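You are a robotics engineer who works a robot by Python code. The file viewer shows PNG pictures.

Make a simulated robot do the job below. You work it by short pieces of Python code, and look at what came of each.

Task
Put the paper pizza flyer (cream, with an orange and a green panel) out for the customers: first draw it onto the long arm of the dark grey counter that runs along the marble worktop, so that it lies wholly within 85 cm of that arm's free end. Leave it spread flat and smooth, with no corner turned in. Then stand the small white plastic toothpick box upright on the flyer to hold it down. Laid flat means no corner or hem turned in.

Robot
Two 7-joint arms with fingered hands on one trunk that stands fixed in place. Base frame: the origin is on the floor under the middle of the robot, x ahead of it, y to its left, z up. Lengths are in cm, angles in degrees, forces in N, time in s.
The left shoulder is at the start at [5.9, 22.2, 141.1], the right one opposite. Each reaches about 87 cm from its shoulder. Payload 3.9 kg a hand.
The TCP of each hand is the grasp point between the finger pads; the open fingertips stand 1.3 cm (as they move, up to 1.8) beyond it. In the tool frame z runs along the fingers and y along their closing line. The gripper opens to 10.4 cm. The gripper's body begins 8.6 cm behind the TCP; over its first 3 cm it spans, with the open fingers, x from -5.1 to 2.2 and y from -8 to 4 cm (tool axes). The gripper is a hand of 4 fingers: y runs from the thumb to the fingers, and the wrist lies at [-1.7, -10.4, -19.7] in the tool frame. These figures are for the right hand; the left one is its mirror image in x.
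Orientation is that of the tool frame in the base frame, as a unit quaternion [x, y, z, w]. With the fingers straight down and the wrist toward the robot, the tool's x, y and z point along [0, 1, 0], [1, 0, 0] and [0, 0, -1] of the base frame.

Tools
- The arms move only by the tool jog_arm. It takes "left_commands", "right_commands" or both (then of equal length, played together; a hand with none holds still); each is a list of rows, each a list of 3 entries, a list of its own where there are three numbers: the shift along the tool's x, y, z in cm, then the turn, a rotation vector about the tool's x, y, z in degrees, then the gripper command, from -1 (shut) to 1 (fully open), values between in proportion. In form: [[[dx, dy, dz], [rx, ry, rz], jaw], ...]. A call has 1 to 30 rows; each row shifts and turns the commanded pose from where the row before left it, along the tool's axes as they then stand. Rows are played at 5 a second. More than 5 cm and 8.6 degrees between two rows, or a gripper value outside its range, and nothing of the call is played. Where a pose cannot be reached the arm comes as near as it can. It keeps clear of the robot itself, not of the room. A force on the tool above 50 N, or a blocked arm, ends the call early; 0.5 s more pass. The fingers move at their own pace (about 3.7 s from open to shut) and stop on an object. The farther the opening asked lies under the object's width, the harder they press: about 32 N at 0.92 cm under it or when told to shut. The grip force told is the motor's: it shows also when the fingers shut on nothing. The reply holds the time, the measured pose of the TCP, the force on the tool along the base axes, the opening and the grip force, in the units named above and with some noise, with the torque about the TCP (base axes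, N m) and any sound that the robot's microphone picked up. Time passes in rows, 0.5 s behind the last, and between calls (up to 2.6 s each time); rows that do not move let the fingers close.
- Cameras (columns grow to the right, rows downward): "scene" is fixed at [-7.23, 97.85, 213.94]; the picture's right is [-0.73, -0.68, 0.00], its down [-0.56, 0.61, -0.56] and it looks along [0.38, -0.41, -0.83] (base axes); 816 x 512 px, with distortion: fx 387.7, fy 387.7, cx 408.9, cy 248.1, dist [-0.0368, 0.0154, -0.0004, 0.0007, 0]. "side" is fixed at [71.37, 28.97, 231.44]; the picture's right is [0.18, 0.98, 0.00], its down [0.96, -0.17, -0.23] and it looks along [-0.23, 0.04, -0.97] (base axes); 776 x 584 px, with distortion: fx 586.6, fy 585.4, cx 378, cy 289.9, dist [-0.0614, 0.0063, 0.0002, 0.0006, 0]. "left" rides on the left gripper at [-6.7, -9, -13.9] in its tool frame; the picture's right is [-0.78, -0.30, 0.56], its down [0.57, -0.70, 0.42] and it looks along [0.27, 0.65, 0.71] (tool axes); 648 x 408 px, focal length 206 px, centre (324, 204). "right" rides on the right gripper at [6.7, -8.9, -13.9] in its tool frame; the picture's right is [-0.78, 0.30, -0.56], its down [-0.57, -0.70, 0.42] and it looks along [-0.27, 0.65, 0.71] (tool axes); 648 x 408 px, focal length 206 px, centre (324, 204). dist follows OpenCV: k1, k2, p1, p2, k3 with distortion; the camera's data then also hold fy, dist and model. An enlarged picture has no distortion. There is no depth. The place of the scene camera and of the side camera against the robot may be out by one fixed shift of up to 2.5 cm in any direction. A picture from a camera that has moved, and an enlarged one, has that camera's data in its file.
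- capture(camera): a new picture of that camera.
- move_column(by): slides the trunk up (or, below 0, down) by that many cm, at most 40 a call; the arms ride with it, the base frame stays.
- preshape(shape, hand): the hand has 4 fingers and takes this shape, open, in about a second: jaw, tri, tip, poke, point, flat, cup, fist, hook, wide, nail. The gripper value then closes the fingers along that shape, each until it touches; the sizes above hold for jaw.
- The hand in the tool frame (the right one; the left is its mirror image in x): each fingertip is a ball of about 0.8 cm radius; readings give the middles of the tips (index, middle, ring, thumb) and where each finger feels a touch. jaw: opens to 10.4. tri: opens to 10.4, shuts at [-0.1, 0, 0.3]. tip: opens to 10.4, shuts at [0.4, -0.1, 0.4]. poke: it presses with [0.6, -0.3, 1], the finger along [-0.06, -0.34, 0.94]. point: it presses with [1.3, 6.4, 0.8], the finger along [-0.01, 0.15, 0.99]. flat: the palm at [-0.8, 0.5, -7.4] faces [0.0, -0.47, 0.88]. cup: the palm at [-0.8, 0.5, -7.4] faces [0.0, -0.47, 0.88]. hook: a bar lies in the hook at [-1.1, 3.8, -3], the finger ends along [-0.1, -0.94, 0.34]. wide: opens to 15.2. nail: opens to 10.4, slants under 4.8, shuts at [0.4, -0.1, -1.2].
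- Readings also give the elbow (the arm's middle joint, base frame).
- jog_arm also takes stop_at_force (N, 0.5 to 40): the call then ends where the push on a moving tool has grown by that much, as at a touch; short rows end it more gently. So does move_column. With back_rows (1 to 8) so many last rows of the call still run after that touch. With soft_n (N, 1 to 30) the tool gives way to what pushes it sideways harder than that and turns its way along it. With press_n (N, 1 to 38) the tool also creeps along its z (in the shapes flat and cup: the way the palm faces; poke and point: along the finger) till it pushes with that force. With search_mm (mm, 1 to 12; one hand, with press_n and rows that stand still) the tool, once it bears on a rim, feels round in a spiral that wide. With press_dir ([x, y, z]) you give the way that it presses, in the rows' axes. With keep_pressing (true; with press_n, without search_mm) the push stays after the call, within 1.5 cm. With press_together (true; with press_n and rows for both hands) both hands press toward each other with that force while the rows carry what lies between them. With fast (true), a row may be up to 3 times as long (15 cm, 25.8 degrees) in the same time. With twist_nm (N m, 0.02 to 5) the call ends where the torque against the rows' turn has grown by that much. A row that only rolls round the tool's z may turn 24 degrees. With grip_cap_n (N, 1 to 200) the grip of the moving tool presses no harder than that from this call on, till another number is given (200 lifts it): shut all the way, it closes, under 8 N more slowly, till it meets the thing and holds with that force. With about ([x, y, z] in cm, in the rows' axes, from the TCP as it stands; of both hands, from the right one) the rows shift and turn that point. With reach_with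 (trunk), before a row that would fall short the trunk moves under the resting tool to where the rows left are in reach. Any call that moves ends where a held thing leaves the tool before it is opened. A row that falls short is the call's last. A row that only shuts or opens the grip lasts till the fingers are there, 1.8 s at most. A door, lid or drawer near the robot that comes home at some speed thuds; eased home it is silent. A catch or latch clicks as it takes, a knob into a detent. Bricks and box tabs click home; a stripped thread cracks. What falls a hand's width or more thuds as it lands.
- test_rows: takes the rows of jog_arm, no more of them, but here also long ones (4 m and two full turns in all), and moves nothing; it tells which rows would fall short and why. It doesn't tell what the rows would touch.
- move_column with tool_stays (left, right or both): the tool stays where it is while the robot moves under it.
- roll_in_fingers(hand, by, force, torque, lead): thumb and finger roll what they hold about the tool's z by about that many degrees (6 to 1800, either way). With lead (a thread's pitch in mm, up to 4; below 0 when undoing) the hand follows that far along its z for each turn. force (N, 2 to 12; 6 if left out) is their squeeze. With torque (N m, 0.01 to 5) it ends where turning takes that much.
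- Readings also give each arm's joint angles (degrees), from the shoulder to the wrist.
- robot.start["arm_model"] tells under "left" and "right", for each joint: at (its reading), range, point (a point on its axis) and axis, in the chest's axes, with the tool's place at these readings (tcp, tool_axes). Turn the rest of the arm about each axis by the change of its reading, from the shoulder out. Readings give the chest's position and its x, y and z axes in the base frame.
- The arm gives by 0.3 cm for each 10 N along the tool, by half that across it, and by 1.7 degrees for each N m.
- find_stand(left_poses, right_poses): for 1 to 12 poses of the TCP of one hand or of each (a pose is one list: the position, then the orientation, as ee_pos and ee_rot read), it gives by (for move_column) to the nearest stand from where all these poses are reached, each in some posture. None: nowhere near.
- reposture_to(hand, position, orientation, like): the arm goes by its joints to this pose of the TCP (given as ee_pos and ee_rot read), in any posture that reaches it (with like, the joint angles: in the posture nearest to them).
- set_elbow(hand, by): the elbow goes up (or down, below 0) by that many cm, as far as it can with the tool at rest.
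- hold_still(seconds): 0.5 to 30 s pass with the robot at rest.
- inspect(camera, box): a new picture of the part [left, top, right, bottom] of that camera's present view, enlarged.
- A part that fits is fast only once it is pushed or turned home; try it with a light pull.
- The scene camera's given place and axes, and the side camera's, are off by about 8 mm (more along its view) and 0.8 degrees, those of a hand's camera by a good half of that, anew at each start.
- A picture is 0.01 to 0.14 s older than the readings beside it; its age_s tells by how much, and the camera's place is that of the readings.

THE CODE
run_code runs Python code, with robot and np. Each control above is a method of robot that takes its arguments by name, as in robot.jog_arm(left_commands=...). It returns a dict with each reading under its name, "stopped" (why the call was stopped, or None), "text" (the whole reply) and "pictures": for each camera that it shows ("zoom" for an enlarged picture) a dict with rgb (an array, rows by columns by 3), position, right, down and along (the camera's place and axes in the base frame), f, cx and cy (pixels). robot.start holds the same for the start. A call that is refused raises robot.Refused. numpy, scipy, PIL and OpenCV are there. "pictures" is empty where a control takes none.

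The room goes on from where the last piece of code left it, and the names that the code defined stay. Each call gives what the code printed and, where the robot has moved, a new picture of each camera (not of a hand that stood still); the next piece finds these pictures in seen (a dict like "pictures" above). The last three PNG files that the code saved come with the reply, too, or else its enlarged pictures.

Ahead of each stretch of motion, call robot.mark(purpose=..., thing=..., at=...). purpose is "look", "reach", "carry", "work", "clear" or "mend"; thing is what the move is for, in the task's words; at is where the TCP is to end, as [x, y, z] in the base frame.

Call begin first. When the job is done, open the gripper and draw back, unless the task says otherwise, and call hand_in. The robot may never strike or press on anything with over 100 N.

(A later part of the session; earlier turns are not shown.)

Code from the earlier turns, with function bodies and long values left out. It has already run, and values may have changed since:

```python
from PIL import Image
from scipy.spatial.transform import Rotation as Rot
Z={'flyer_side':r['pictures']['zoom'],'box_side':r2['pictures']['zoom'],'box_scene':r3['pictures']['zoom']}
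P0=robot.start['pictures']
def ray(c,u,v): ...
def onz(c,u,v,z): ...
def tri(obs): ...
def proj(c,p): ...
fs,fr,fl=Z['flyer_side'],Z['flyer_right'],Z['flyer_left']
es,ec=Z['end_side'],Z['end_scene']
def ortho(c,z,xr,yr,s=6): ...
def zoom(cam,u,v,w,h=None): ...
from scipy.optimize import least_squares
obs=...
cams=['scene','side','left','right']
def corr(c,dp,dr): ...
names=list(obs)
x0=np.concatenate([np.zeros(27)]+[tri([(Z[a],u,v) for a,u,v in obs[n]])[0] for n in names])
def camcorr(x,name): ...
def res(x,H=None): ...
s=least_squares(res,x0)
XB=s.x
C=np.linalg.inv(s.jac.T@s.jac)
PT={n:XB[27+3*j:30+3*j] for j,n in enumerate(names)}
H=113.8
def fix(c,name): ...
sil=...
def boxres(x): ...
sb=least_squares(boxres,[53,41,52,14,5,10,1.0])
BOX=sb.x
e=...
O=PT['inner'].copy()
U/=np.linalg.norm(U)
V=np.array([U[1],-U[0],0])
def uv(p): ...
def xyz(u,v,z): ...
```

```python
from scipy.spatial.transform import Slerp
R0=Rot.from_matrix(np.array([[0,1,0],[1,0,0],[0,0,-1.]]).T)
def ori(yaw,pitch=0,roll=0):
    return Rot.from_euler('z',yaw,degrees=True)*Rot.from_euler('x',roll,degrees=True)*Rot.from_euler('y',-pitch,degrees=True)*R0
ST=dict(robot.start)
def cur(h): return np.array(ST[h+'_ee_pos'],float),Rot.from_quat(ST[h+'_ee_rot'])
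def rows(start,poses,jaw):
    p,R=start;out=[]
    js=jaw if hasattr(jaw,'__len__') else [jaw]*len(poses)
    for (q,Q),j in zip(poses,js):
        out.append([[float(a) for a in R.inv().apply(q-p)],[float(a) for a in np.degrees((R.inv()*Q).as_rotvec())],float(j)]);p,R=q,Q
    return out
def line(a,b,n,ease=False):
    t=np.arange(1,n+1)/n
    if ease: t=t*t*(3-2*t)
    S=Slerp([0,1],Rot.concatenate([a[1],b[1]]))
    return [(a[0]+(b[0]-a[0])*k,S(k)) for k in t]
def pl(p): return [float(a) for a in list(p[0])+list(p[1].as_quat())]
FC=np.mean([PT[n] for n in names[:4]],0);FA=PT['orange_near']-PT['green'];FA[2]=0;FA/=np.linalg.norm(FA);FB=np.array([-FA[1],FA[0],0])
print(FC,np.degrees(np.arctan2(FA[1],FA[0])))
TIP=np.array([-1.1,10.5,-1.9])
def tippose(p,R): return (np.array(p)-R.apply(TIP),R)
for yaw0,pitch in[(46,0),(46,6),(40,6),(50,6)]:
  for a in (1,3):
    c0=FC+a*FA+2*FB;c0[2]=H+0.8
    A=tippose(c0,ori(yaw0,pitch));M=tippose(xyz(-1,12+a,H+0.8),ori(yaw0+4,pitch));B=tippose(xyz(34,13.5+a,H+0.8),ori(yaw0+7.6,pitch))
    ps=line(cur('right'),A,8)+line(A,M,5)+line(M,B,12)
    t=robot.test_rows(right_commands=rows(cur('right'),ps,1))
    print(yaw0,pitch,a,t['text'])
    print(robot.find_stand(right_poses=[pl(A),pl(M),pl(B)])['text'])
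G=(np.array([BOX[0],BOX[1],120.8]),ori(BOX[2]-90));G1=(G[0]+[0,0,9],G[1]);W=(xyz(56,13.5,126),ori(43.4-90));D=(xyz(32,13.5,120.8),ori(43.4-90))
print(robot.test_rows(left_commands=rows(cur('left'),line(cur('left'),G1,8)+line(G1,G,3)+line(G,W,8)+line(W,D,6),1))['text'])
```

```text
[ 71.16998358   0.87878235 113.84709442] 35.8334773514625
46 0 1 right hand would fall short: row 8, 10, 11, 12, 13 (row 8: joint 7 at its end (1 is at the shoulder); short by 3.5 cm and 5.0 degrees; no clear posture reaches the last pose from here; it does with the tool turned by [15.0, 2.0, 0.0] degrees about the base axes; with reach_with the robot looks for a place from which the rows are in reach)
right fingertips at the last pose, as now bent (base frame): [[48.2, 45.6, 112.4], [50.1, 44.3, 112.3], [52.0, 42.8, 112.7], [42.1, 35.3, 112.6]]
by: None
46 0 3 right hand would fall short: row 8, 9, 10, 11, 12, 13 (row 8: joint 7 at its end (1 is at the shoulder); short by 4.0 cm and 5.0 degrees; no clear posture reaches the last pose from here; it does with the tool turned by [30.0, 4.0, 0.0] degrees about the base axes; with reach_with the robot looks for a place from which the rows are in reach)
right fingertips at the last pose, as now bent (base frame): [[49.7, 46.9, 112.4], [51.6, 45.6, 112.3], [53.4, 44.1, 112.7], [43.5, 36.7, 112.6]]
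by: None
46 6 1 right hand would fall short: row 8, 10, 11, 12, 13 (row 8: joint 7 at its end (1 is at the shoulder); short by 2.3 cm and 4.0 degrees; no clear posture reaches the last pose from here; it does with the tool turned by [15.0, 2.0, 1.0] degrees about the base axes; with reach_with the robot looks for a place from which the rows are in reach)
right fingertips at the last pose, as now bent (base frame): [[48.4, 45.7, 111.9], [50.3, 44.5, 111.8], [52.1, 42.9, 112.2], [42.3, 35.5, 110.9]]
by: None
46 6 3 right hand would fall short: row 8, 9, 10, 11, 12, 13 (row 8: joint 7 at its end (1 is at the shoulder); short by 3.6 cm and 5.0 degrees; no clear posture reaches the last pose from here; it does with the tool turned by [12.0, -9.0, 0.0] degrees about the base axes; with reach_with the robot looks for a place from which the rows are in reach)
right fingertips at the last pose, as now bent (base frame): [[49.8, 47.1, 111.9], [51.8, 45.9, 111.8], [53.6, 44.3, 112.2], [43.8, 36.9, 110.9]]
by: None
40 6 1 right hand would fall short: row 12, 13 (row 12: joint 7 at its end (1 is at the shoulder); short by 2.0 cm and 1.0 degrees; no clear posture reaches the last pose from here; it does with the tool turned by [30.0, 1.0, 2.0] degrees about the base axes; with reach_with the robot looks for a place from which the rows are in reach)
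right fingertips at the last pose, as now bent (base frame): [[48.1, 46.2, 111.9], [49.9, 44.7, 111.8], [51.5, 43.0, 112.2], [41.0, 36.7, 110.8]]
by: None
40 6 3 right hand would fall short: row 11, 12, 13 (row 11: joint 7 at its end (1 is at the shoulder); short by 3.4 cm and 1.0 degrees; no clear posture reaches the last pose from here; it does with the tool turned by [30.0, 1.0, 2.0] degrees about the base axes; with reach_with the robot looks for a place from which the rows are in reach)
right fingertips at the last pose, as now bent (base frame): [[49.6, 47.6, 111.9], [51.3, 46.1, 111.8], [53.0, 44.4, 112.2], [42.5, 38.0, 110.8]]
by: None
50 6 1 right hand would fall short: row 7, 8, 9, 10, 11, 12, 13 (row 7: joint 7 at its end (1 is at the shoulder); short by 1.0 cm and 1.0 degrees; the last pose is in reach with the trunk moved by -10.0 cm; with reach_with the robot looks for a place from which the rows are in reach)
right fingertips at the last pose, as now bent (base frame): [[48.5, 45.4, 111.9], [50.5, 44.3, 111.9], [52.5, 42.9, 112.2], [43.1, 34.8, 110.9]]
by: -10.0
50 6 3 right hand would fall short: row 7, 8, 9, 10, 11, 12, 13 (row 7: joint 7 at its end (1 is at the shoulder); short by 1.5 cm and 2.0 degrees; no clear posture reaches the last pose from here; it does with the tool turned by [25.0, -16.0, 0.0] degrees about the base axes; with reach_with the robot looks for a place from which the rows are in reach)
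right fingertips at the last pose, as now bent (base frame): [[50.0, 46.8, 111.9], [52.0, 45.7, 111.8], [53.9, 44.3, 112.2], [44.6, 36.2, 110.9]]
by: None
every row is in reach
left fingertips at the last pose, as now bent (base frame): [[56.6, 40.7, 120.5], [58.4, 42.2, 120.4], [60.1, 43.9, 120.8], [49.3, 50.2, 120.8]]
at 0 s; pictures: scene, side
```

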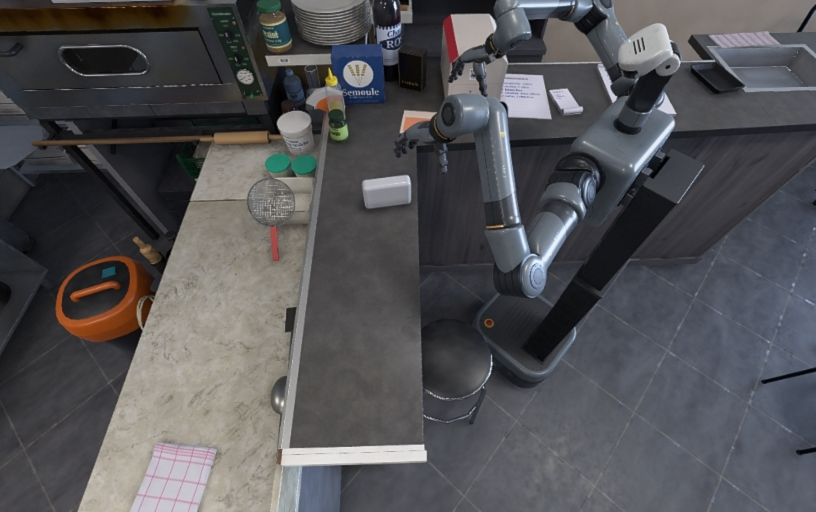

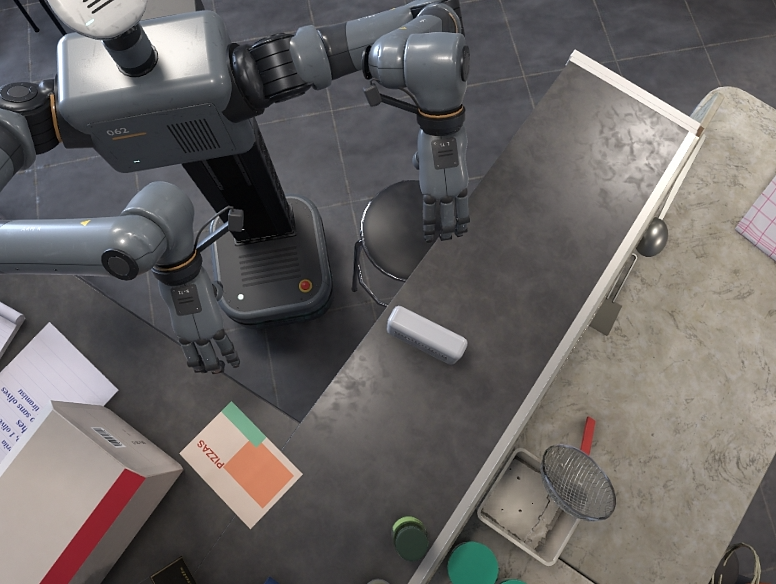

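```python
AM=robot.start['arm_model']
def fk(h,q,cz=140.69):
    m=AM[h];R=np.eye(3);t=np.zeros(3);pts=[]
    for i in range(7):
        p=np.array(m['point'][i]);a=np.array(m['axis'][i]);pts.append(R@p+t)
        Ri=Rot.from_rotvec(a/np.linalg.norm(a)*np.radians(q[i]-m['at'][i])).as_matrix()
        t=t+R@(p-Ri@p);R=R@Ri
    c=np.array([0.04,-0.04,cz])
    return R@np.array(m['tcp'])+t+c,R@np.array(m['tool_axes']).T,np.array(pts)+c
def ik(h,pose,q0,cz=140.69,w=0.002):
    rg=np.array(AM[h]['range']);Rt=pose[1].as_matrix()
    def f(q):
        p,R,_=fk(h,q,cz);return np.concatenate([p-pose[0],np.degrees(Rot.from_matrix(R@Rt.T).as_rotvec())*0.5,w*(q-q0)])
    s=least_squares(f,np.clip(q0,rg[:,0]+1.1,rg[:,1]-1.1),bounds=(rg[:,0]+1,rg[:,1]-1))
    return s.x,np.linalg.norm(s.fun[:6])
for cz in(140.69,130.69):
 for yaw0,dy,pitch,a in[(50,7.6,6,1),(40,15,6,1),(30,25,6,1)]:
    c0=FC+a*FA+2*FB;c0[2]=H+0.8
    A=tippose(c0,ori(yaw0,pitch));M=tippose(xyz(-1,12+a,H+0.8),ori(yaw0+dy/2,pitch));B=tippose(xyz(34,13.5+a,H+0.8),ori(yaw0+dy,pitch))
    s0=cur('right');s0=(s0[0]+[0,0,cz-140.69],s0[1])
    ps=line(s0,A,8)+line(A,M,4)+line(M,B,8);q=np.array(ST['right_joint angles'])
    print(cz,yaw0,dy)
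    for i,p in enumerate(ps):
        q,e=ik('right',p,q,cz)
        if i%4==3: print('  ',i,np.round(q),round(e,2),np.round(fk('right',q,cz)[2][[1,3,5]]).tolist())
```

```text
140.69 50 7.6
   3 [  91.   55.  -75.   99. -105.   59. -135.] 0.0 [[9.0, -22.0, 143.0], [34.0, -36.0, 149.0], [47.0, -5.0, 146.0]]
   7 [  88.   53. -103.   86.  -90.   19. -171.] 3.9 [[9.0, -22.0, 143.0], [34.0, -36.0, 145.0], [53.0, -12.0, 130.0]]
   11 [  87.   23.  -94.   57.  -90.   26. -171.] 5.43 [[9.0, -22.0, 143.0], [38.0, -22.0, 141.0], [57.0, 4.0, 130.0]]
   15 [  88.    7.  -90.   50.  -90.   31. -171.] 0.88 [[9.0, -22.0, 143.0], [37.0, -14.0, 139.0], [51.0, 16.0, 130.0]]
   19 [  94.  -18.  -89.   32.  -92.   34. -164.] 0.0 [[9.0, -22.0, 143.0], [31.0, -3.0, 139.0], [41.0, 28.0, 130.0]]
140.69 40 15
   3 [  93.   53.  -76.  100. -108.   62. -127.] 0.0 [[9.0, -22.0, 143.0], [34.0, -35.0, 149.0], [46.0, -3.0, 146.0]]
   7 [  73.   52.  -81.   84.  -99.   32. -169.] 0.0 [[9.0, -22.0, 142.0], [33.0, -38.0, 140.0], [54.0, -12.0, 130.0]]
   11 [  86.   20.  -91.   53.  -90.   29. -171.] 2.88 [[9.0, -22.0, 143.0], [38.0, -21.0, 140.0], [58.0, 5.0, 130.0]]
   15 [  90.    5.  -90.   48.  -92.   32. -165.] 0.0 [[9.0, -22.0, 143.0], [37.0, -13.0, 140.0], [51.0, 17.0, 130.0]]
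   19 [  96.  -19.  -90.   32.  -94.   35. -158.] 0.0 [[9.0, -22.0, 143.0], [31.0, -3.0, 139.0], [40.0, 29.0, 130.0]]
140.69 30 25
   3 [  96.   51.  -77.  100. -110.   66. -119.] 0.0 [[9.0, -22.0, 143.0], [34.0, -34.0, 150.0], [45.0, -1.0, 146.0]]
   7 [  79.   51.  -86.   89. -116.   37. -140.] 0.0 [[9.0, -22.0, 142.0], [34.0, -36.0, 142.0], [51.0, -9.0, 130.0]]
   11 [  85.   17.  -89.   48.  -90.   32. -171.] 0.92 [[9.0, -22.0, 142.0], [38.0, -20.0, 139.0], [58.0, 6.0, 130.0]]
   15 [  91.    4.  -91.   49.  -96.   33. -158.] 0.0 [[9.0, -22.0, 143.0], [37.0, -13.0, 140.0], [50.0, 17.0, 130.0]]
   19 [  95.  -19.  -88.   32.  -95.   35. -158.] 0.0 [[9.0, -22.0, 143.0], [31.0, -3.0, 139.0], [40.0, 29.0, 130.0]]
130.69 50 7.6
   3 [  94.   56.  -71.   97. -100.   64. -138.] 0.0 [[9.0, -22.0, 133.0], [33.0, -36.0, 140.0], [47.0, -5.0, 141.0]]
   7 [  88.   60.  -88.   91.  -90.   34. -171.] 4.53 [[9.0, -22.0, 133.0], [32.0, -39.0, 137.0], [53.0, -12.0, 129.0]]
   11 [  92.   28.  -86.   62.  -90.   36. -171.] 5.48 [[9.0, -22.0, 133.0], [38.0, -24.0, 135.0], [57.0, 4.0, 129.0]]
   15 [  94.   12.  -81.   55.  -90.   42. -171.] 0.65 [[9.0, -22.0, 133.0], [37.0, -15.0, 134.0], [51.0, 16.0, 130.0]]
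   19 [ 103.  -11.  -80.   40.  -92.   43. -162.] 0.0 [[9.0, -22.0, 133.0], [32.0, -4.0, 134.0], [41.0, 28.0, 130.0]]
130.69 40 15
   3 [  96.   54.  -73.   98. -103.   66. -130.] 0.0 [[9.0, -22.0, 133.0], [34.0, -35.0, 141.0], [46.0, -3.0, 141.0]]
   7 [  78.   57.  -73.   88.  -94.   43. -171.] 0.0 [[9.0, -22.0, 132.0], [33.0, -39.0, 133.0], [54.0, -12.0, 130.0]]
   11 [  91.   25.  -83.   57.  -90.   39. -171.] 2.77 [[9.0, -22.0, 133.0], [38.0, -23.0, 134.0], [58.0, 5.0, 130.0]]
   15 [  96.   10.  -82.   54.  -92.   42. -164.] 0.0 [[9.0, -22.0, 133.0], [37.0, -15.0, 134.0], [51.0, 17.0, 130.0]]
   19 [ 104.  -12.  -81.   40.  -94.   44. -157.] 0.0 [[9.0, -22.0, 133.0], [32.0, -4.0, 134.0], [40.0, 29.0, 130.0]]
130.69 30 25
   3 [  99.   52.  -74.   98. -105.   70. -123.] 0.0 [[9.0, -22.0, 133.0], [34.0, -34.0, 142.0], [45.0, -1.0, 141.0]]
   7 [  84.   56.  -78.   92. -106.   46. -147.] 0.0 [[9.0, -22.0, 132.0], [33.0, -37.0, 135.0], [51.0, -9.0, 130.0]]
   11 [  91.   22.  -81.   53.  -90.   42. -171.] 0.67 [[9.0, -22.0, 133.0], [38.0, -21.0, 133.0], [59.0, 6.0, 130.0]]
   15 [  97.   10.  -83.   54.  -94.   43. -159.] 0.0 [[9.0, -22.0, 133.0], [37.0, -14.0, 135.0], [50.0, 17.0, 130.0]]
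   19 [ 104.  -12.  -80.   40.  -94.   44. -157.] 0.0 [[9.0, -22.0, 133.0], [32.0, -4.0, 134.0], [40.0, 29.0, 130.0]]
at 0 s; pictures: none, as the robot has not moved
```

```python
from scipy.interpolate import PchipInterpolator as PC
FY0=35.83
def flyerpath(n,uend=32.5,vend=13.2,turn=16.3):
    c=uv(FC)
    K=np.array([[c[0],c[1],0],[-12.2,3,0],[-9.5,9,0],[-4,12,1],[4,12.8,4],[18,13,10.5],[uend,vend,turn]])
    s=np.r_[0,np.cumsum(np.linalg.norm(np.diff(K[:,:2],axis=0),axis=1))]
    return PC(s,K)(np.linspace(0,s[-1],n+1)),s[-1]
def dragposes(path,a,b,yaw0,pitch,z,roll=0):
    out=[]
    for u,v,t in path:
        an=np.radians(FY0+t);p=xyz(u,v,z)+a*np.array([np.cos(an),np.sin(an),0])+b*np.array([-np.sin(an),np.cos(an),0])
        out.append(tippose(p,ori(yaw0+t,pitch,roll)))
    return out
path,Lp=flyerpath(18);print(Lp,uv(FC))
for dz in(0,8,12):
  for yaw0,pitch,a in[(34,5,1),(36,0,1),(34,5,2.5)]:
    dp=dragposes(path,a,2,yaw0,pitch,H+0.8+dz);ps=line(cur('right'),dp[0],8)+dp[1:]
    print(dz,yaw0,pitch,a,robot.test_rows(right_commands=rows(cur('right'),ps,1))['text'].split('\n')[0])
    q=np.array(ST['right_joint angles']);Q=[]
    for p in ps:
        q,e=ik('right',p,q);Q.append(list(q)+[e])
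    Q=np.array(Q);print('    min',np.round(Q.min(0)),'max',np.round(Q.max(0),1))
```

```text
56.94351256570475 [-12.83  -4.53]
0 34 5 1 right hand would fall short: row 25, 26 (row 25: the arm would meet the robot's body; short by 3.0 cm and 1.0 degrees; no clear posture reaches the last pose from here; it does with the tool turned by [15.0, 1.0, 1.0] degrees about the base axes; with reach_with the robot looks for a place from which the rows are in reach)
    min [  77.  -21.  -84.   33. -112.   36. -166.    0.] max [ 109.    53.2  -71.4   99.4  -99.6   85.  -111.3    0. ]
0 36 0 1 right hand would fall short: row 12, 25, 26 (row 12: joint 7 at its end (1 is at the shoulder); short by 1.1 cm and 0.0 degrees; no clear posture reaches the last pose from here; it does with the tool turned by [15.0, 2.0, 0.0] degrees about the base axes; with reach_with the robot looks for a place from which the rows are in reach)
    min [  76.  -22.  -92.   28. -106.   40. -171.    0.] max [ 108.9   52.4  -71.2   97.2  -85.6   85.3 -112.2    0.7]
0 34 5 2.5 right hand would fall short: row 24, 25, 26 (row 24: the arm would meet the robot's body; short by 2.8 cm and 1.0 degrees; no clear posture reaches the last pose from here; it does with the tool turned by [30.0, 3.0, 2.0] degrees about the base axes; with reach_with the robot looks for a place from which the rows are in reach)
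    min [  77.  -22.  -86.   28. -111.   36. -171.    0.] max [ 109.    51.4  -71.4   97.6  -97.6   85.  -111.5    1. ]
8 34 5 1 right hand would fall short: row 25, 26 (row 25: the arm would meet the robot's body; short by 2.0 cm and 1.0 degrees; no clear posture reaches the last pose from here; it does with the tool turned by [10.0, 11.0, 1.0] degrees about the base axes; with reach_with the robot looks for a place from which the rows are in reach)
    min [  81.  -15.  -79.   40. -106.   44. -165.    0.] max [ 109.7   55.7  -70.8   97.9  -98.5   85.7 -112.2    0. ]
8 36 0 1 right hand would fall short: row 13, 25, 26 (row 13: joint 7 at its end (1 is at the shoulder); short by 1.6 cm and 0.0 degrees; no clear posture reaches the last pose from here; it does with the tool turned by [15.0, 2.0, 0.0] degrees about the base axes; with reach_with the robot looks for a place from which the rows are in reach)
    min [  81.  -18.  -81.   32. -102.   49. -171.    0.] max [ 109.6   54.2  -70.7   95.5  -89.8   86.  -113.     0.5]
8 34 5 2.5 right hand would fall short: row 24, 25, 26 (row 24: the arm would meet the robot's body; short by 1.9 cm and 1.0 degrees; no clear posture reaches the last pose from here; it does with the tool turned by [15.0, 1.0, 1.0] degrees about the base axes; with reach_with the robot looks for a place from which the rows are in reach)
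    min [  81.  -20.  -79.   30. -106.   44. -169.    0.] max [ 109.7   53.4  -70.9   96.1  -97.    85.7 -112.3    0. ]
12 34 5 1 right hand would fall short: row 25, 26 (row 25: the arm would meet the robot's body; short by 1.9 cm and 1.0 degrees; no clear posture reaches the last pose from here; it does with the tool turned by [10.0, 11.0, 1.0] degrees about the base axes; with reach_with the robot looks for a place from which the rows are in reach)
    min [  83.  -13.  -77.   41. -103.   48. -166.    0.] max [ 110.    56.7  -70.6   96.8  -97.    86.1 -112.6    0. ]
12 36 0 1 right hand would fall short: row 12, 25, 26 (row 12: joint 7 at its end (1 is at the shoulder); short by 0.5 cm and 0.0 degrees; no clear posture reaches the last pose from here; it does with the tool turned by [15.0, 2.0, 0.0] degrees about the base axes; with reach_with the robot looks for a place from which the rows are in reach)
    min [  83.  -16.  -78.   32. -100.   53. -171.    0.] max [ 110.    54.9  -70.5   94.3  -89.8   86.3 -113.5    0.6]
12 34 5 2.5 right hand would fall short: row 24, 25, 26 (row 24: the arm would meet the robot's body; short by 1.0 cm and 0.0 degrees; no clear posture reaches the last pose from here; it does with the tool turned by [15.0, 1.0, 1.0] degrees about the base axes; with reach_with the robot looks for a place from which the rows are in reach)
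    min [  83.  -18.  -76.   32. -103.   48. -169.    0.] max [ 110.    54.2  -70.7   95.   -95.8   86.  -112.8    0. ]
at 0 s; pictures: scene, side
```

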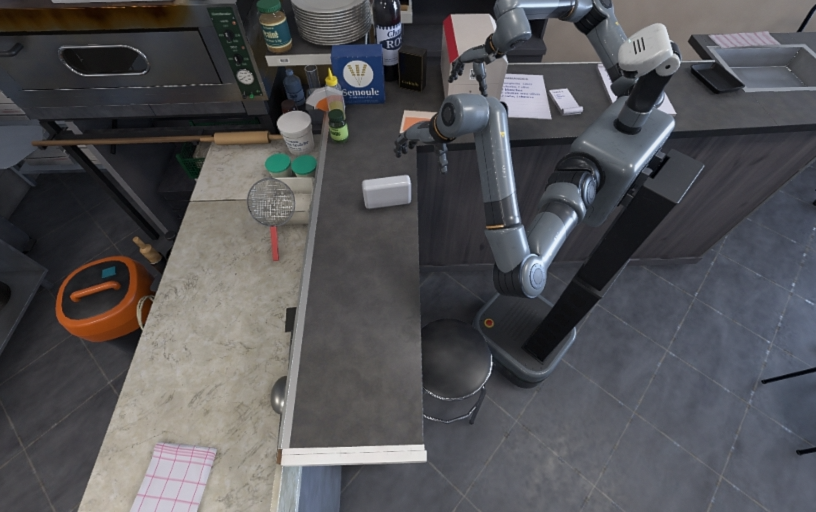

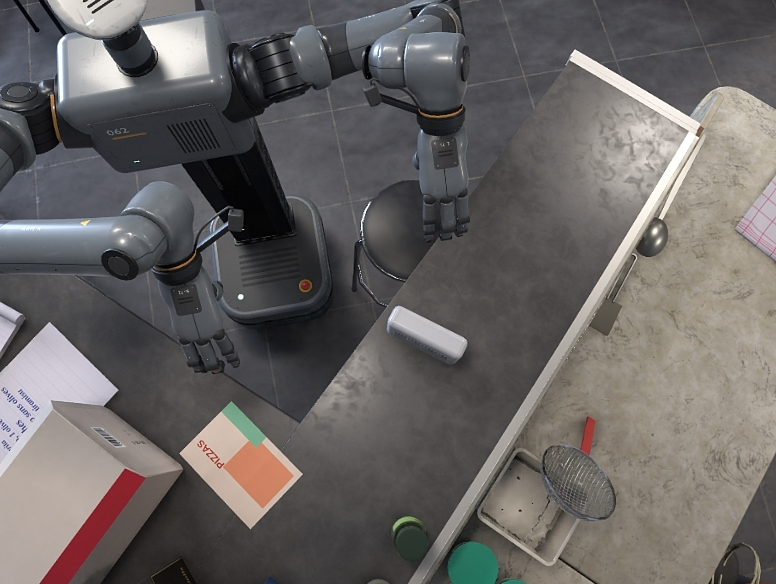

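```python
for dz in(0,10):
  for yaw0,pitch,a,b,turn,ue in[(36,8,0,1,18,32.5),(36,8,0,0,18,32.5),(36,8,0,1,22,33),(36,8,0,1,22,35),(34,8,1,1,24,33),(34,8,1,1,24,35),(36,4,0,1,20,33)]:
    path,Lp=flyerpath(18,uend=ue,turn=turn)
    dp=dragposes(path,a,b,yaw0,pitch,H+0.8+dz);ps=line(cur('right'),dp[0],8)+dp[1:]
    q=np.array(ST['right_joint angles']);Q=[]
    for p in ps:
        q,e=ik('right',p,q);Q.append(list(q)+[e])
    Q=np.array(Q)
    print(dz,(yaw0,pitch,a,b,turn,ue),np.round(Q.min(0)[[1,3,5,6]]),robot.test_rows(right_commands=rows(cur('right'),ps,1))['text'].split('\n')[0][:150])
```

```text
0 (36, 8, 0, 1, 18, 32.5) [ -14.   44.   30. -167.] right hand would fall short: row 26 (row 26: the arm would meet the robot's body; short by 1.5 cm and 1.0 degrees; another posture of the arm reaches 
0 (36, 8, 0, 0, 18, 32.5) [ -12.   44.   29. -170.] every row is in reach
0 (36, 8, 0, 1, 22, 33) [ -13.   43.   30. -167.] every row is in reach
0 (36, 8, 0, 1, 22, 35) [ -16.   40.   30. -168.] right hand would fall short: row 26 (row 26: the arm would meet the robot's body; short by 2.7 cm and 2.0 degrees; the last pose is in reach with the 
0 (34, 8, 1, 1, 24, 33) [ -16.   38.   31. -165.] right hand would fall short: row 26 (row 26: the arm would meet the robot's body; short by 2.2 cm and 3.0 degrees; the last pose is in reach with the 
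0 (34, 8, 1, 1, 24, 35) [ -19.   35.   31. -165.] right hand would fall short: row 25, 26 (row 25: the arm would meet the robot's body; short by 1.8 cm and 2.0 degrees; no clear posture reaches the la
0 (36, 4, 0, 1, 20, 33) [ -15.   39.   36. -171.] right hand would fall short: row 26 (row 26: the arm would meet the robot's body; short by 2.4 cm and 2.0 degrees; the last pose is in reach with the 
10 (36, 8, 0, 1, 18, 32.5) [  -7.   50.   41. -167.] every row is in reach
10 (36, 8, 0, 0, 18, 32.5) [  -6.   50.   40. -169.] every row is in reach
10 (36, 8, 0, 1, 22, 33) [  -7.   50.   41. -167.] every row is in reach
10 (36, 8, 0, 1, 22, 35) [ -10.   48.   41. -167.] right hand would fall short: row 26 (row 26: the arm would meet the robot's body; short by 1.0 cm and 1.0 degrees; another posture of the arm reaches 
10 (34, 8, 1, 1, 24, 33) [  -9.   45.   41. -164.] every row is in reach
10 (34, 8, 1, 1, 24, 35) [ -12.   43.   41. -164.] right hand would fall short: row 26 (row 26: the arm would meet the robot's body; short by 2.7 cm and 3.0 degrees; no clear posture reaches the last p
10 (36, 4, 0, 1, 20, 33) [  -9.   45.   46. -170.] right hand would fall short: row 26 (row 26: the arm would meet the robot's body; short by 1.8 cm and 1.0 degrees; another posture of the arm reaches
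at 0 s; pictures: scene, side
```

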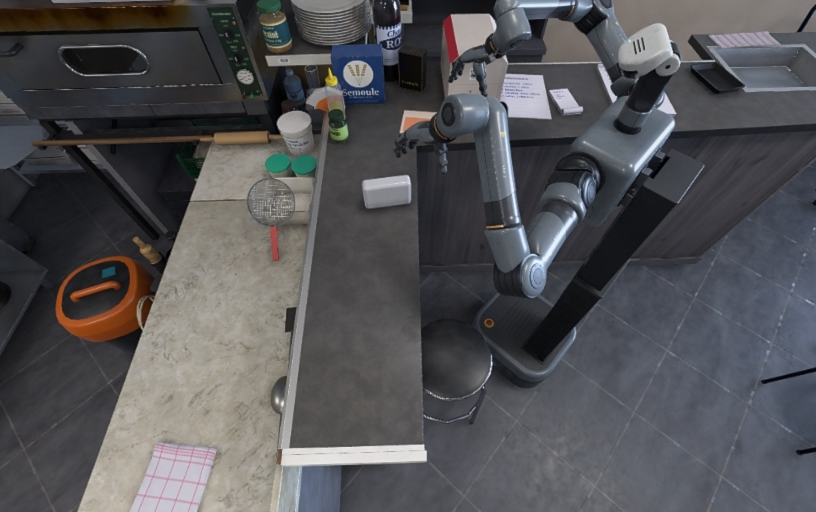

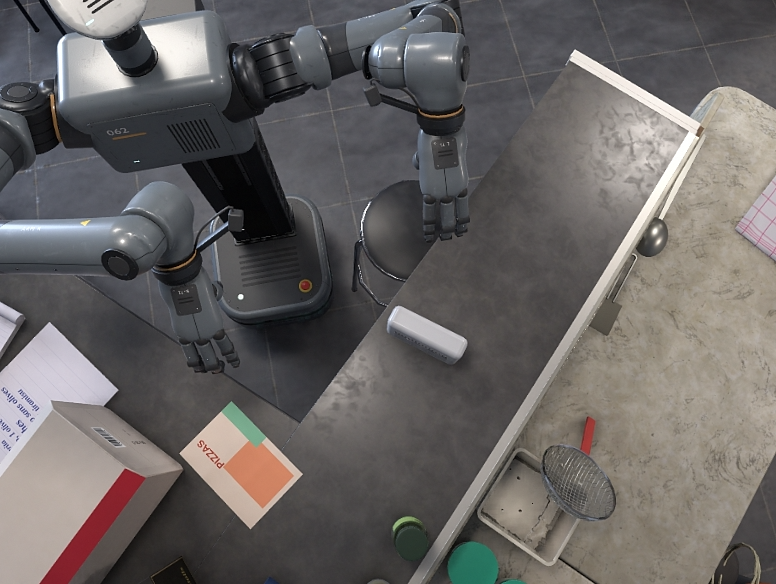

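```python
def upd(r,show=True):
    ST.update({k:v for k,v in r.items() if k!='pictures'})
    if show: print(r['text'])
    return r
def curve(way,n,ease=True):
    P=np.array([w[0] for w in way]);s=np.r_[0,np.cumsum(np.linalg.norm(np.diff(P,axis=0),axis=1))]
    t=np.arange(1,n+1)/n
    if ease: t=0.4*t+0.6*t*t*(3-2*t)
    t=np.clip(t*s[-1],0,s[-1]);S=Slerp(s,Rot.concatenate([w[1] for w in way]));f=PC(s,P)
    return [(f(k),S(k)) for k in t]
G=(np.array([BOX[0],BOX[1],120.9]),ori(BOX[2]-90))
G=(G[0]-0.5*G[1].apply([1,0,0]),G[1])
robot.mark(purpose='reach',thing='toothpick box',at=[float(a) for a in G[0]])
upd(robot.move_column(by=-10))
c=cur('left')
ps=curve([c,(np.array([G[0][0]-3.5,G[0][1]+0.4,131.5]),ori(-33)),(G[0]+[0,0,6.0],G[1]),G],13)
rw=rows(c,ps,np.clip(np.linspace(1,0.4,13),0.45,1))
t=robot.test_rows(left_commands=rw);print(t['text'])
if t['text'].startswith('every row'): upd(robot.jog_arm(left_commands=rw))
```

```text
t: 1.8
left_ee_pos: [36.66, 42.11, 136.06]
left_ee_rot: [0.707, 0.707, 0.0, 0.0]
left_force: [-0.3, -0.2, 0.4]
left_torque: [-0.04, -0.04, 0.0]
left_width: 10.38
left_finger_force: 0.0
left_shape: jaw
left_fingertips: [[-1.19, 5.82, 0.3], [1.1, 6.02, 0.41], [3.49, 5.97, 0.08], [-0.04, -6.01, 0.07]]
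left_joint angles: [-31.1, 82.6, 78.1, 128.2, 100.9, -97.0, 26.9]
left_elbow: [1.62, 50.93, 131.48]
right_ee_pos: [49.9, 7.55, 133.26]
right_ee_rot: [0.706, 0.708, 0.0, 0.0]
right_force: [0.7, -1.3, 0.4]
right_torque: [0.02, 0.0, 0.03]
right_width: 10.35
right_finger_force: 0.1
right_shape: jaw
right_fingertips: [[1.08, 5.89, 0.31], [-1.1, 5.99, 0.4], [-3.47, 5.97, 0.02], [-0.04, -5.97, 0.05]]
right_joint angles: [113.8, 42.9, -70.2, 89.6, -96.6, 91.1, -108.6]
right_elbow: [33.44, -27.23, 147.96]
trunk travel left (down, up): [-76.1, 17.9]
chest position: [-0.0, 0.01, 130.8]
chest axes: [[1.0, 0.0, 0.0001], [0.0, 1.0, 0.0], [-0.0001, 0.0, 1.0]]
every row is in reach
left fingertips at the last pose, as now bent (base frame): [[57.3, 35.2, 120.4], [58.8, 37.0, 120.3], [60.3, 38.9, 120.7], [48.7, 43.5, 120.6]]
t: 5.8
left_ee_pos: [53.76, 39.73, 125.29]
left_ee_rot: [0.898, 0.44, 0.001, -0.03]
left_force: [-2.6, 0.8, 7.1]
left_torque: [0.23, 0.27, 0.03]
left_width: 7.35
left_finger_force: 0.0
left_shape: jaw
left_fingertips: [[-1.15, 4.41, 0.41], [1.13, 4.49, 0.38], [3.44, 4.56, 0.02], [-0.13, -4.27, 0.22]]
left_touch: [-, -, -, [0.05, -4.74, 1.24]]
left_joint angles: [-34.3, 118.9, 42.4, 96.4, 129.9, -60.1, -26.1]
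left_elbow: [11.95, 46.75, 144.49]
right_ee_pos: [49.77, 7.47, 133.18]
right_ee_rot: [0.707, 0.707, 0.0, 0.0]
right_force: [0.1, 0.7, 0.0]
right_torque: [0.01, 0.0, 0.02]
right_width: 10.35
right_finger_force: 0.1
right_shape: jaw
right_fingertips: [[1.08, 5.89, 0.31], [-1.1, 5.99, 0.4], [-3.47, 5.97, 0.02], [-0.04, -5.97, 0.05]]
right_joint angles: [113.7, 43.0, -70.2, 89.8, -96.7, 91.1, -108.5]
right_elbow: [33.44, -27.23, 147.96]
left joints allow a turn about the tool's z of: [60.0, -150.0]
trunk travel left (down, up): [-76.2, 17.8]
chest position: [-0.06, 0.01, 130.81]
chest axes: [[1.0, 0.0001, 0.0011], [-0.0001, 1.0, 0.0004], [-0.0011, -0.0004, 1.0]]
stops so far: 1, the hardest at 53 N
stopped in row 13 (left hand): the force on the tool passed its limit at 53 N (the readings are from after the stop); the commanded pose is now the measured one
at 6 s; hardest force stop 53 N; pictures: scene, right, left, side
```

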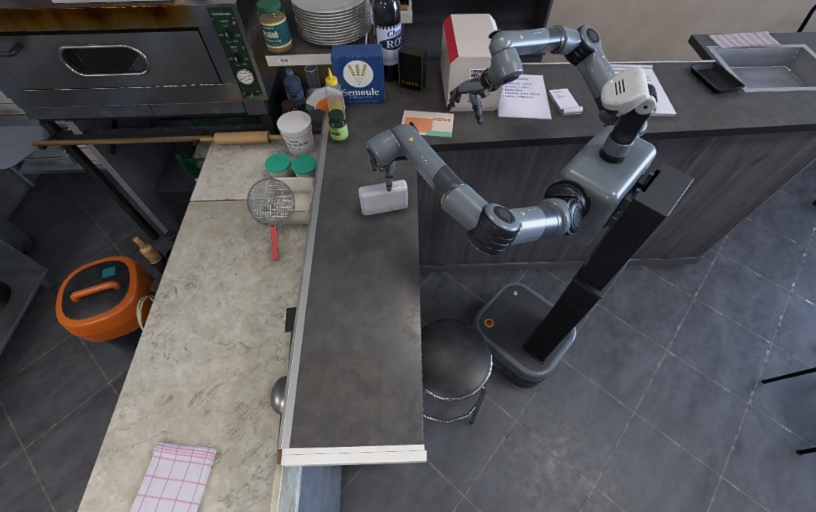

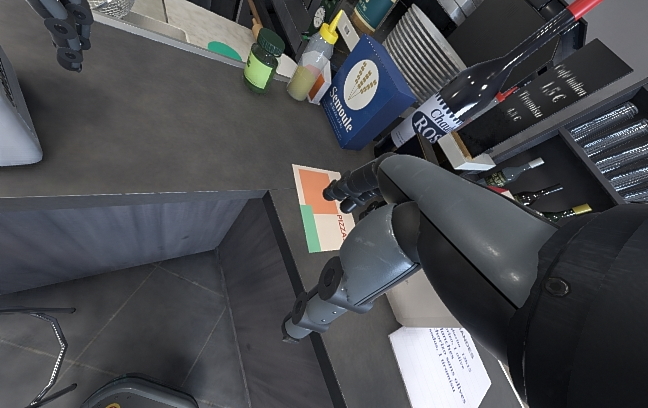

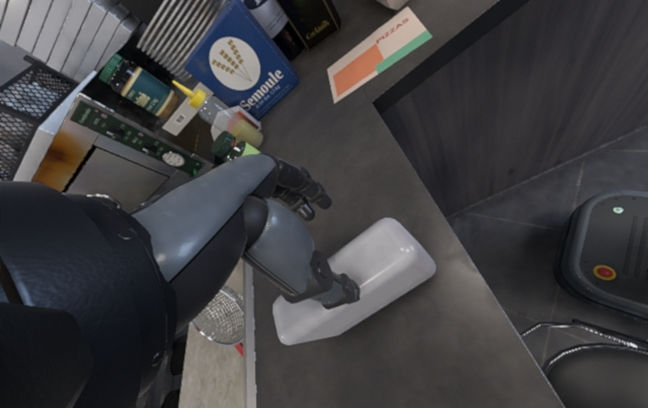

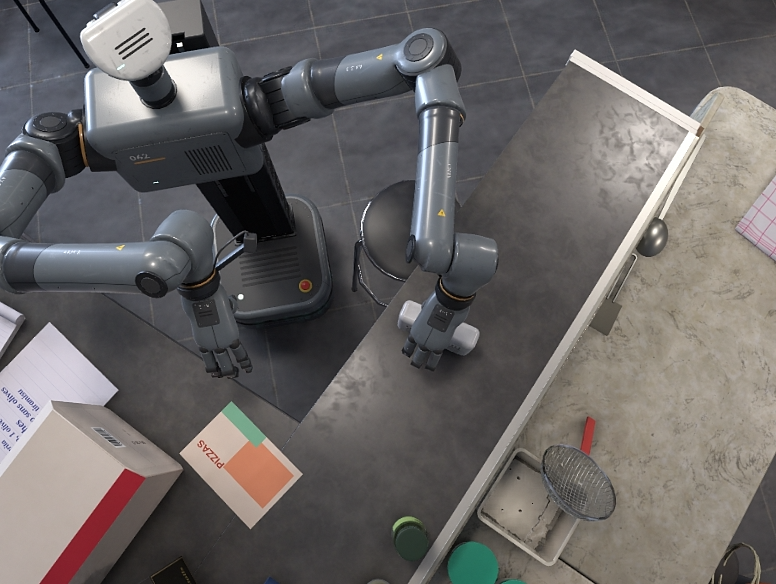

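```python
Z['b2_right']=zoom('right',50,90,100,170)
Z['b2_scene']=zoom('scene',385,190,90,70)
Z['b2_left']=zoom('left',350,265,220,190)
Z['b2_side']=zoom('side',435,328,120,100)
Image.fromarray(np.vstack([Z['b2_right']['rgb'],Z['b2_left']['rgb']])).save('a.png')
Image.fromarray(Z['b2_scene']['rgb']).save('b.png');Image.fromarray(Z['b2_side']['rgb']).save('c.png')
for p in ps: print(np.round(p[0],1),np.round(p[0]+p[1].apply([0,-4.3,1.1]),1),uv(p[0]+p[1].apply([0,-4.3,1.1])))
```

```text
[ 37.9  41.9 136. ] [ 33.6  42.1 134.9] [42.94 -3.47]
[ 39.6  41.7 135.8] [ 35.3  42.1 134.7] [41.76 -2.21]
[ 41.6  41.4 135.4] [ 37.4  42.1 134.3] [40.36 -0.69]
[ 43.8  41.  134.8] [ 39.6  42.2 133.7] [38.85  0.99]
[ 46.   40.7 133.8] [ 42.   42.3 132.7] [37.3   2.75]
[ 48.1  40.4 132.7] [ 44.3  42.4 131.6] [35.81  4.51]
[ 50.1  40.2 131.5] [ 46.5  42.5 130.4] [34.41  6.18]
[ 52.1  40.  129.7] [ 48.6  42.4 128.6] [32.89  7.64]
[ 53.4  39.8 127.6] [ 50.   42.4 126.5] [31.9   8.65]
[ 53.5  39.8 125.5] [ 50.1  42.4 124.4] [31.83  8.76]
[ 53.5  39.8 123.7] [ 50.1  42.4 122.6] [31.83  8.76]
[ 53.5  39.8 122.1] [ 50.1  42.4 121. ] [31.83  8.76]
[ 53.5  39.8 120.9] [ 50.1  42.4 119.8] [31.83  8.76]
at 6 s; pictures: a.png, b.png, c.png
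```

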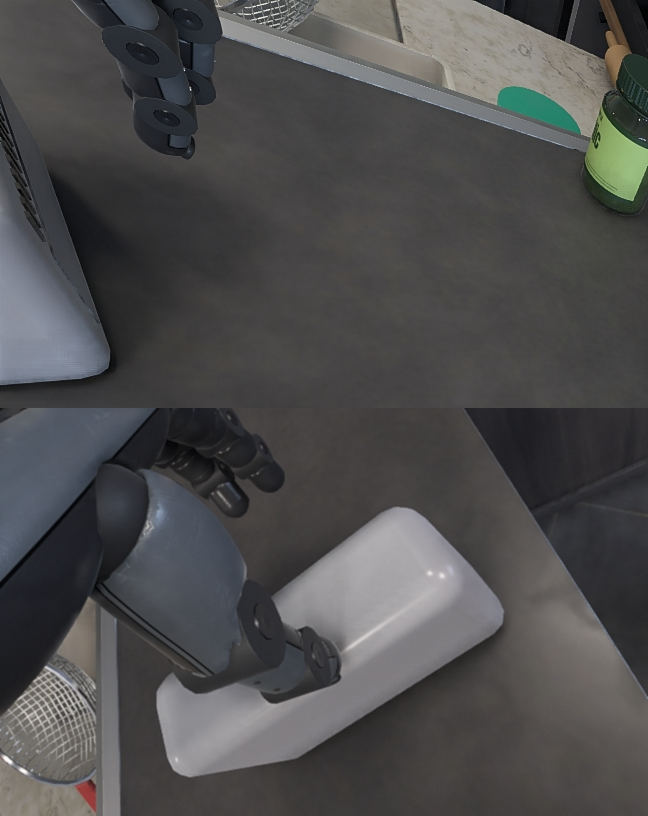

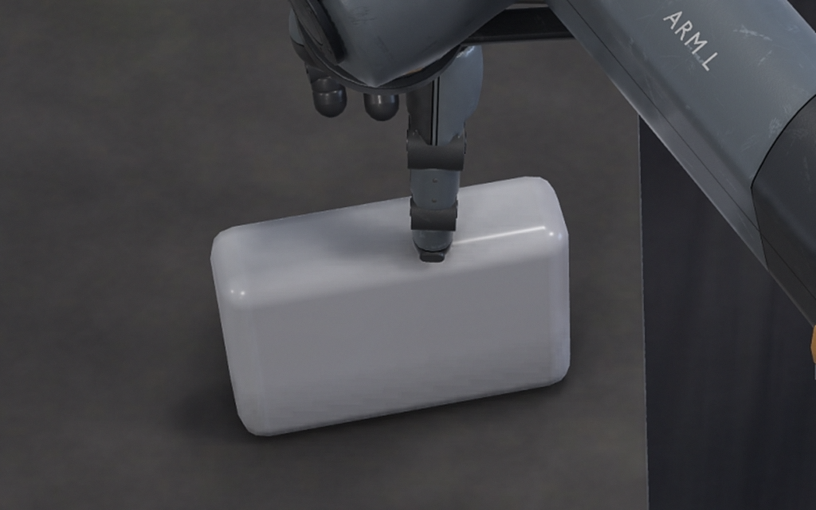

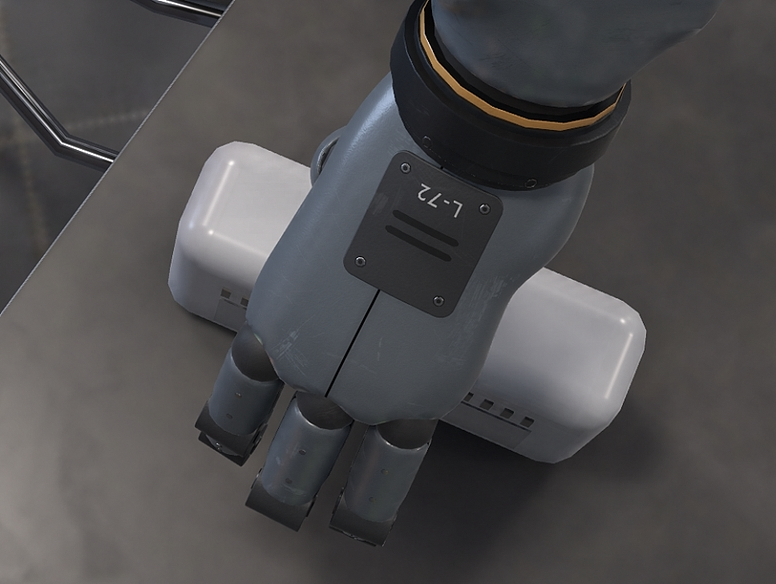

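```python
sil2={
'b2_side':[[(310,165),(250,144),(234,141),(218,147),(205,161),(177,228),(168,281),(173,297),(188,311),(236,332)],[(442,422),(535,460),(555,463),(574,454),(613,420),(622,404),(643,355),(647,334),(640,316),(622,300),(545,267)]],
'b2_scene':[[(232,227),(525,177),(540,178),(551,186),(557,198),(569,240),(570,366),(565,379),(552,386),(266,436),(252,434),(242,422),(237,405),(211,259),(213,243),(220,232)]],
'b2_left':[[(275,597-408),(384,511-408),(399,507-408),(415,513-408),(461,560-408),(502,604-408),(504,617-408),(497,632-408),(298,757-408),(191,776-408),(178,773-408),(169,762-408),(157,706-408),(158,688-408)]]}
def fitbox(sil,x0):
    L,W,Hh,rad=BOX[3:]
    def f(x):
        R=(Rot.from_euler('z',x[3],degrees=True)*Rot.from_euler('xy',x[4:6],degrees=True)).as_matrix();c0=x[:3];he=np.array([L,W,Hh])/2-rad;r=[]
        for k,chains in sil.items():
            c=fix(Z[k],k.split('_')[1]);o=c['position'];m=np.mean([ray(c,*q)[1] for p in chains for q in p],0)
            for p in chains:
                ds=[ray(c,*q)[1] for q in p]
                for i in range(len(ds)-1):
                    nn=np.cross(ds[i],ds[i+1]);nn/=np.linalg.norm(nn)
                    if nn@m>0: nn=-nn
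                    r.append(nn@(c0-o)+np.abs(nn@R)@he+rad)
        return np.array(r)
    s=least_squares(f,x0);return s.x,np.abs(s.fun).max(),np.sqrt((s.fun**2).mean())
B2,e,e2=fitbox(sil2,[52,42,119,54,0,0]);print(np.round(B2,2),e,e2,uv(B2[:3]))
c=cur('left');print('touch',c[0]+c[1].apply([0.05,-4.74,1.24]),'box in tool',c[1].inv().apply(B2[:3]-c[0]))
print(np.degrees((G[1].inv()*c[1]).as_rotvec()))
print(fk('left',ST['left_joint angles'],130.81)[0])
```

```text
[ 53.18  42.55 118.8   56.24  -0.23   0.2 ] 0.22985049978236782 0.07612447063242529 [29.8  11.06]
touch [ 50.01754112  42.73512147 124.30463384] box in tool [ 1.68532935 -1.84143529  6.64494366]
[ 3.03686529  1.61292783 -0.07895611]
[ 53.97826044  39.84895597 125.31898488]
at 6 s; pictures: none, as the robot has not moved
```

```python
G=(np.array([B2[0],B2[1],121.0]),ori(B2[3]-90));G=(G[0]-0.5*G[1].apply([1,0,0]),G[1])
robot.mark(purpose='mend',thing='toothpick box',at=[float(a) for a in G[0]+[0,0,5.8]])
c=cur('left')
ps=curve([c,(c[0]+[-0.1,0.2,1.4],ori(BOX[2]-89)),(G[0]+[0,0,5.8],G[1])],5)
upd(robot.jog_arm(left_commands=rows(c,ps,[0.45,0.5,0.65,0.7,0.7])))
Z['b3_scene']=zoom('scene',385,190,90,70)
Z['b3_left']=zoom('left',350,255,220,190)
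```

```text
t: 7.7
left_ee_pos: [52.99, 42.29, 126.72]
left_ee_rot: [0.883, 0.469, 0.002, 0.006]
left_force: [-0.2, 0.2, 0.1]
left_torque: [0.03, 0.02, -0.03]
left_width: 9.08
left_finger_force: 0.1
left_shape: jaw
left_fingertips: [[-1.25, 5.21, 0.36], [1.08, 5.2, 0.4], [3.47, 5.1, 0.06], [0.01, -5.29, 0.3]]
left_joint angles: [-31.4, 112.4, 42.9, 96.4, 127.5, -62.4, -23.9]
left_elbow: [10.16, 48.87, 142.27]
right_ee_pos: [49.91, 7.6, 133.12]
right_ee_rot: [0.706, 0.708, 0.0, 0.0]
right_force: [-0.6, 1.1, -0.3]
right_torque: [0.02, 0.0, 0.0]
right_width: 10.35
right_finger_force: 0.0
right_shape: jaw
right_fingertips: [[1.08, 5.89, 0.31], [-1.1, 5.99, 0.4], [-3.47, 5.97, 0.02], [-0.04, -5.97, 0.05]]
right_joint angles: [113.7, 43.0, -70.2, 89.8, -96.7, 91.0, -108.5]
right_elbow: [33.44, -27.23, 147.96]
left joints allow a turn about the tool's z of: [70.0, -160.0]
trunk travel left (down, up): [-76.2, 17.8]
chest position: [-0.04, 0.08, 130.91]
chest axes: [[1.0, 0.0001, 0.0001], [-0.0001, 1.0, -0.0002], [-0.0001, 0.0002, 1.0]]
stops so far: 1, the hardest at 53 N
at 8 s; pictures: scene, left, side, 072_zoom.png, 073_zoom.png
```

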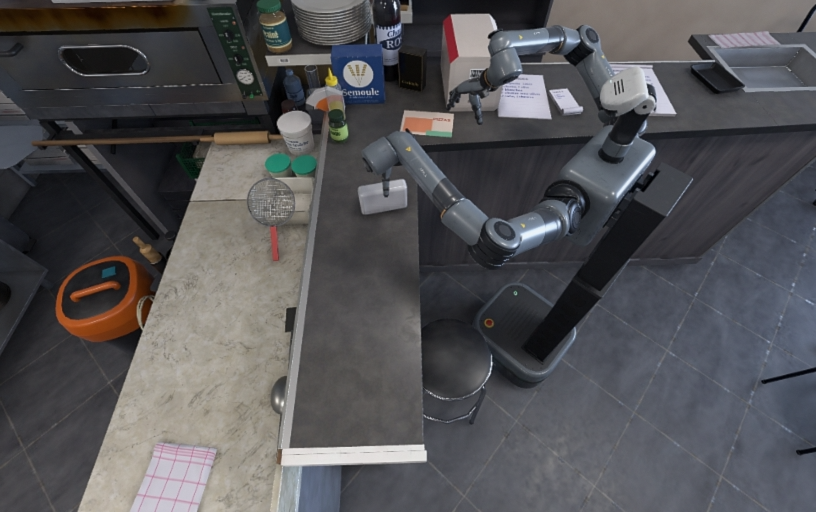

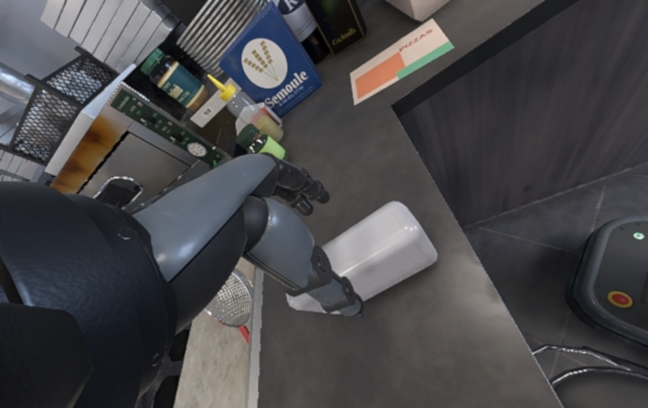

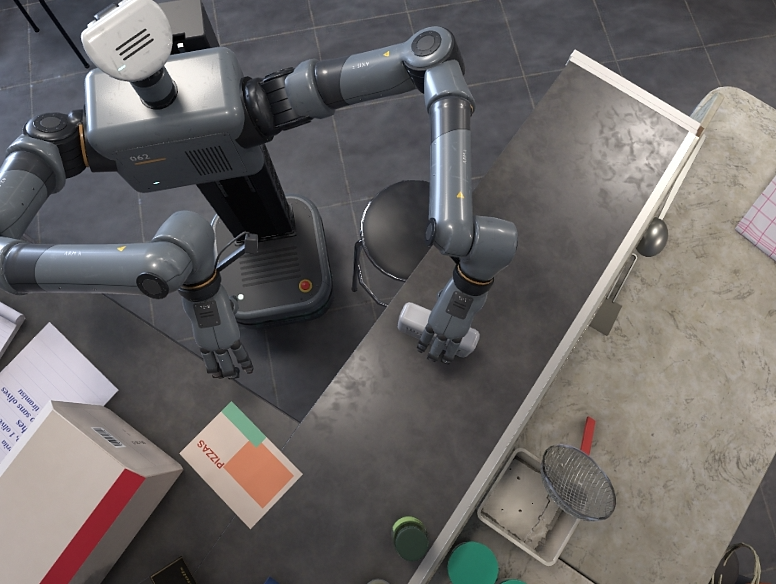

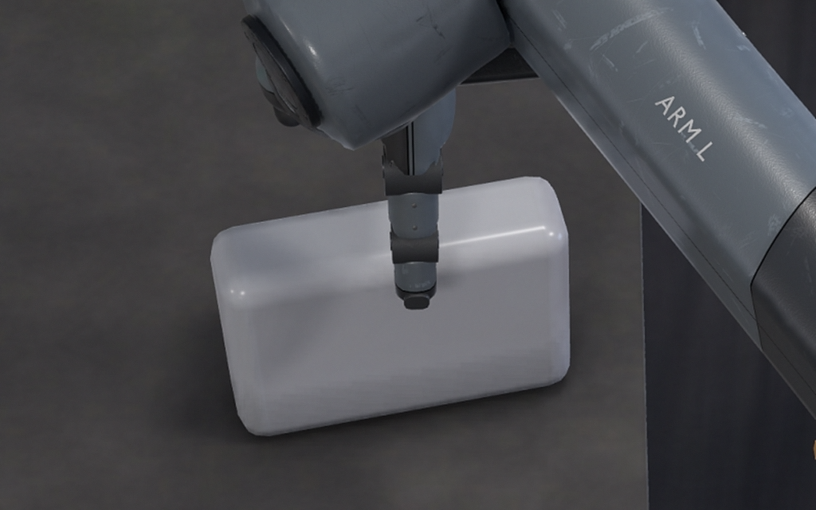

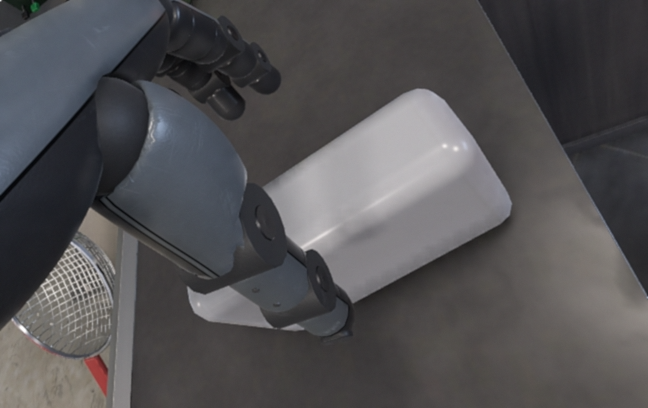

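```python
robot.mark(purpose='reach',thing='toothpick box',at=[float(a) for a in G[0]])
c=(G[0]+[0,0,5.8],G[1])
r=upd(robot.jog_arm(left_commands=rows(c,line(c,G,5),[0.7,0.7,0.65,0.5,0.35]),stop_at_force=5),False);print(r['stopped'],r['left_ee_pos'],r['left_width'])
if not r['stopped']:
    r=upd(robot.jog_arm(left_commands=[[[0,0,0],[0,0,0],-1]]*2,grip_cap_n=14))
Z['b4_scene']=zoom('scene',385,190,90,70)
Z['b4_left']=zoom('left',340,250,260,200)
```

```text
None [53.23, 42.18, 120.83] 6.35
t: 12.3
left_ee_pos: [53.23, 42.19, 120.86]
left_ee_rot: [0.883, 0.469, 0.002, 0.006]
left_force: [-1.4, -1.2, 0.0]
left_mean force: [0.0, 0.03, -0.13]
left_torque: [-0.04, -0.02, -0.02]
left_width: 3.98
left_finger_force: 13.9
left_shape: jaw
left_fingertips: [[-0.87, 2.71, 0.37], [1.18, 2.65, 0.39], [3.18, 2.6, 0.0], [-0.01, -2.93, 0.26]]
left_touch: [[-0.9, 2.21, 0.38], [1.09, 2.09, 0.41], [3.23, 1.99, 0.14], [-0.05, -2.3, 0.24]]
left_joint angles: [-34.6, 111.9, 38.2, 100.1, 126.9, -54.1, -26.0]
left_elbow: [10.16, 48.93, 141.62]
right_ee_pos: [50.02, 7.44, 133.07]
right_ee_rot: [0.706, 0.708, 0.0, 0.0]
right_force: [-0.6, 0.1, 0.9]
right_mean force: [0.08, -0.01, 0.0]
right_torque: [0.01, 0.01, -0.01]
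right_width: 10.35
right_finger_force: 0.1
right_shape: jaw
right_fingertips: [[1.08, 5.89, 0.31], [-1.1, 5.99, 0.4], [-3.47, 5.97, 0.02], [-0.04, -5.97, 0.05]]
right_joint angles: [113.7, 42.9, -70.2, 89.7, -96.7, 91.0, -108.5]
right_elbow: [33.44, -27.23, 147.96]
left joints allow a turn about the tool's z of: [60.0, -160.0]
trunk travel left (down, up): [-76.2, 17.8]
chest position: [-0.01, 0.08, 130.91]
chest axes: [[1.0, 0.0, -0.0002], [0.0, 1.0, -0.0002], [0.0002, 0.0002, 1.0]]
stops so far: 1, the hardest at 53 N
at 12 s; pictures: scene, left, side, 077_zoom.png, 078_zoom.png
```

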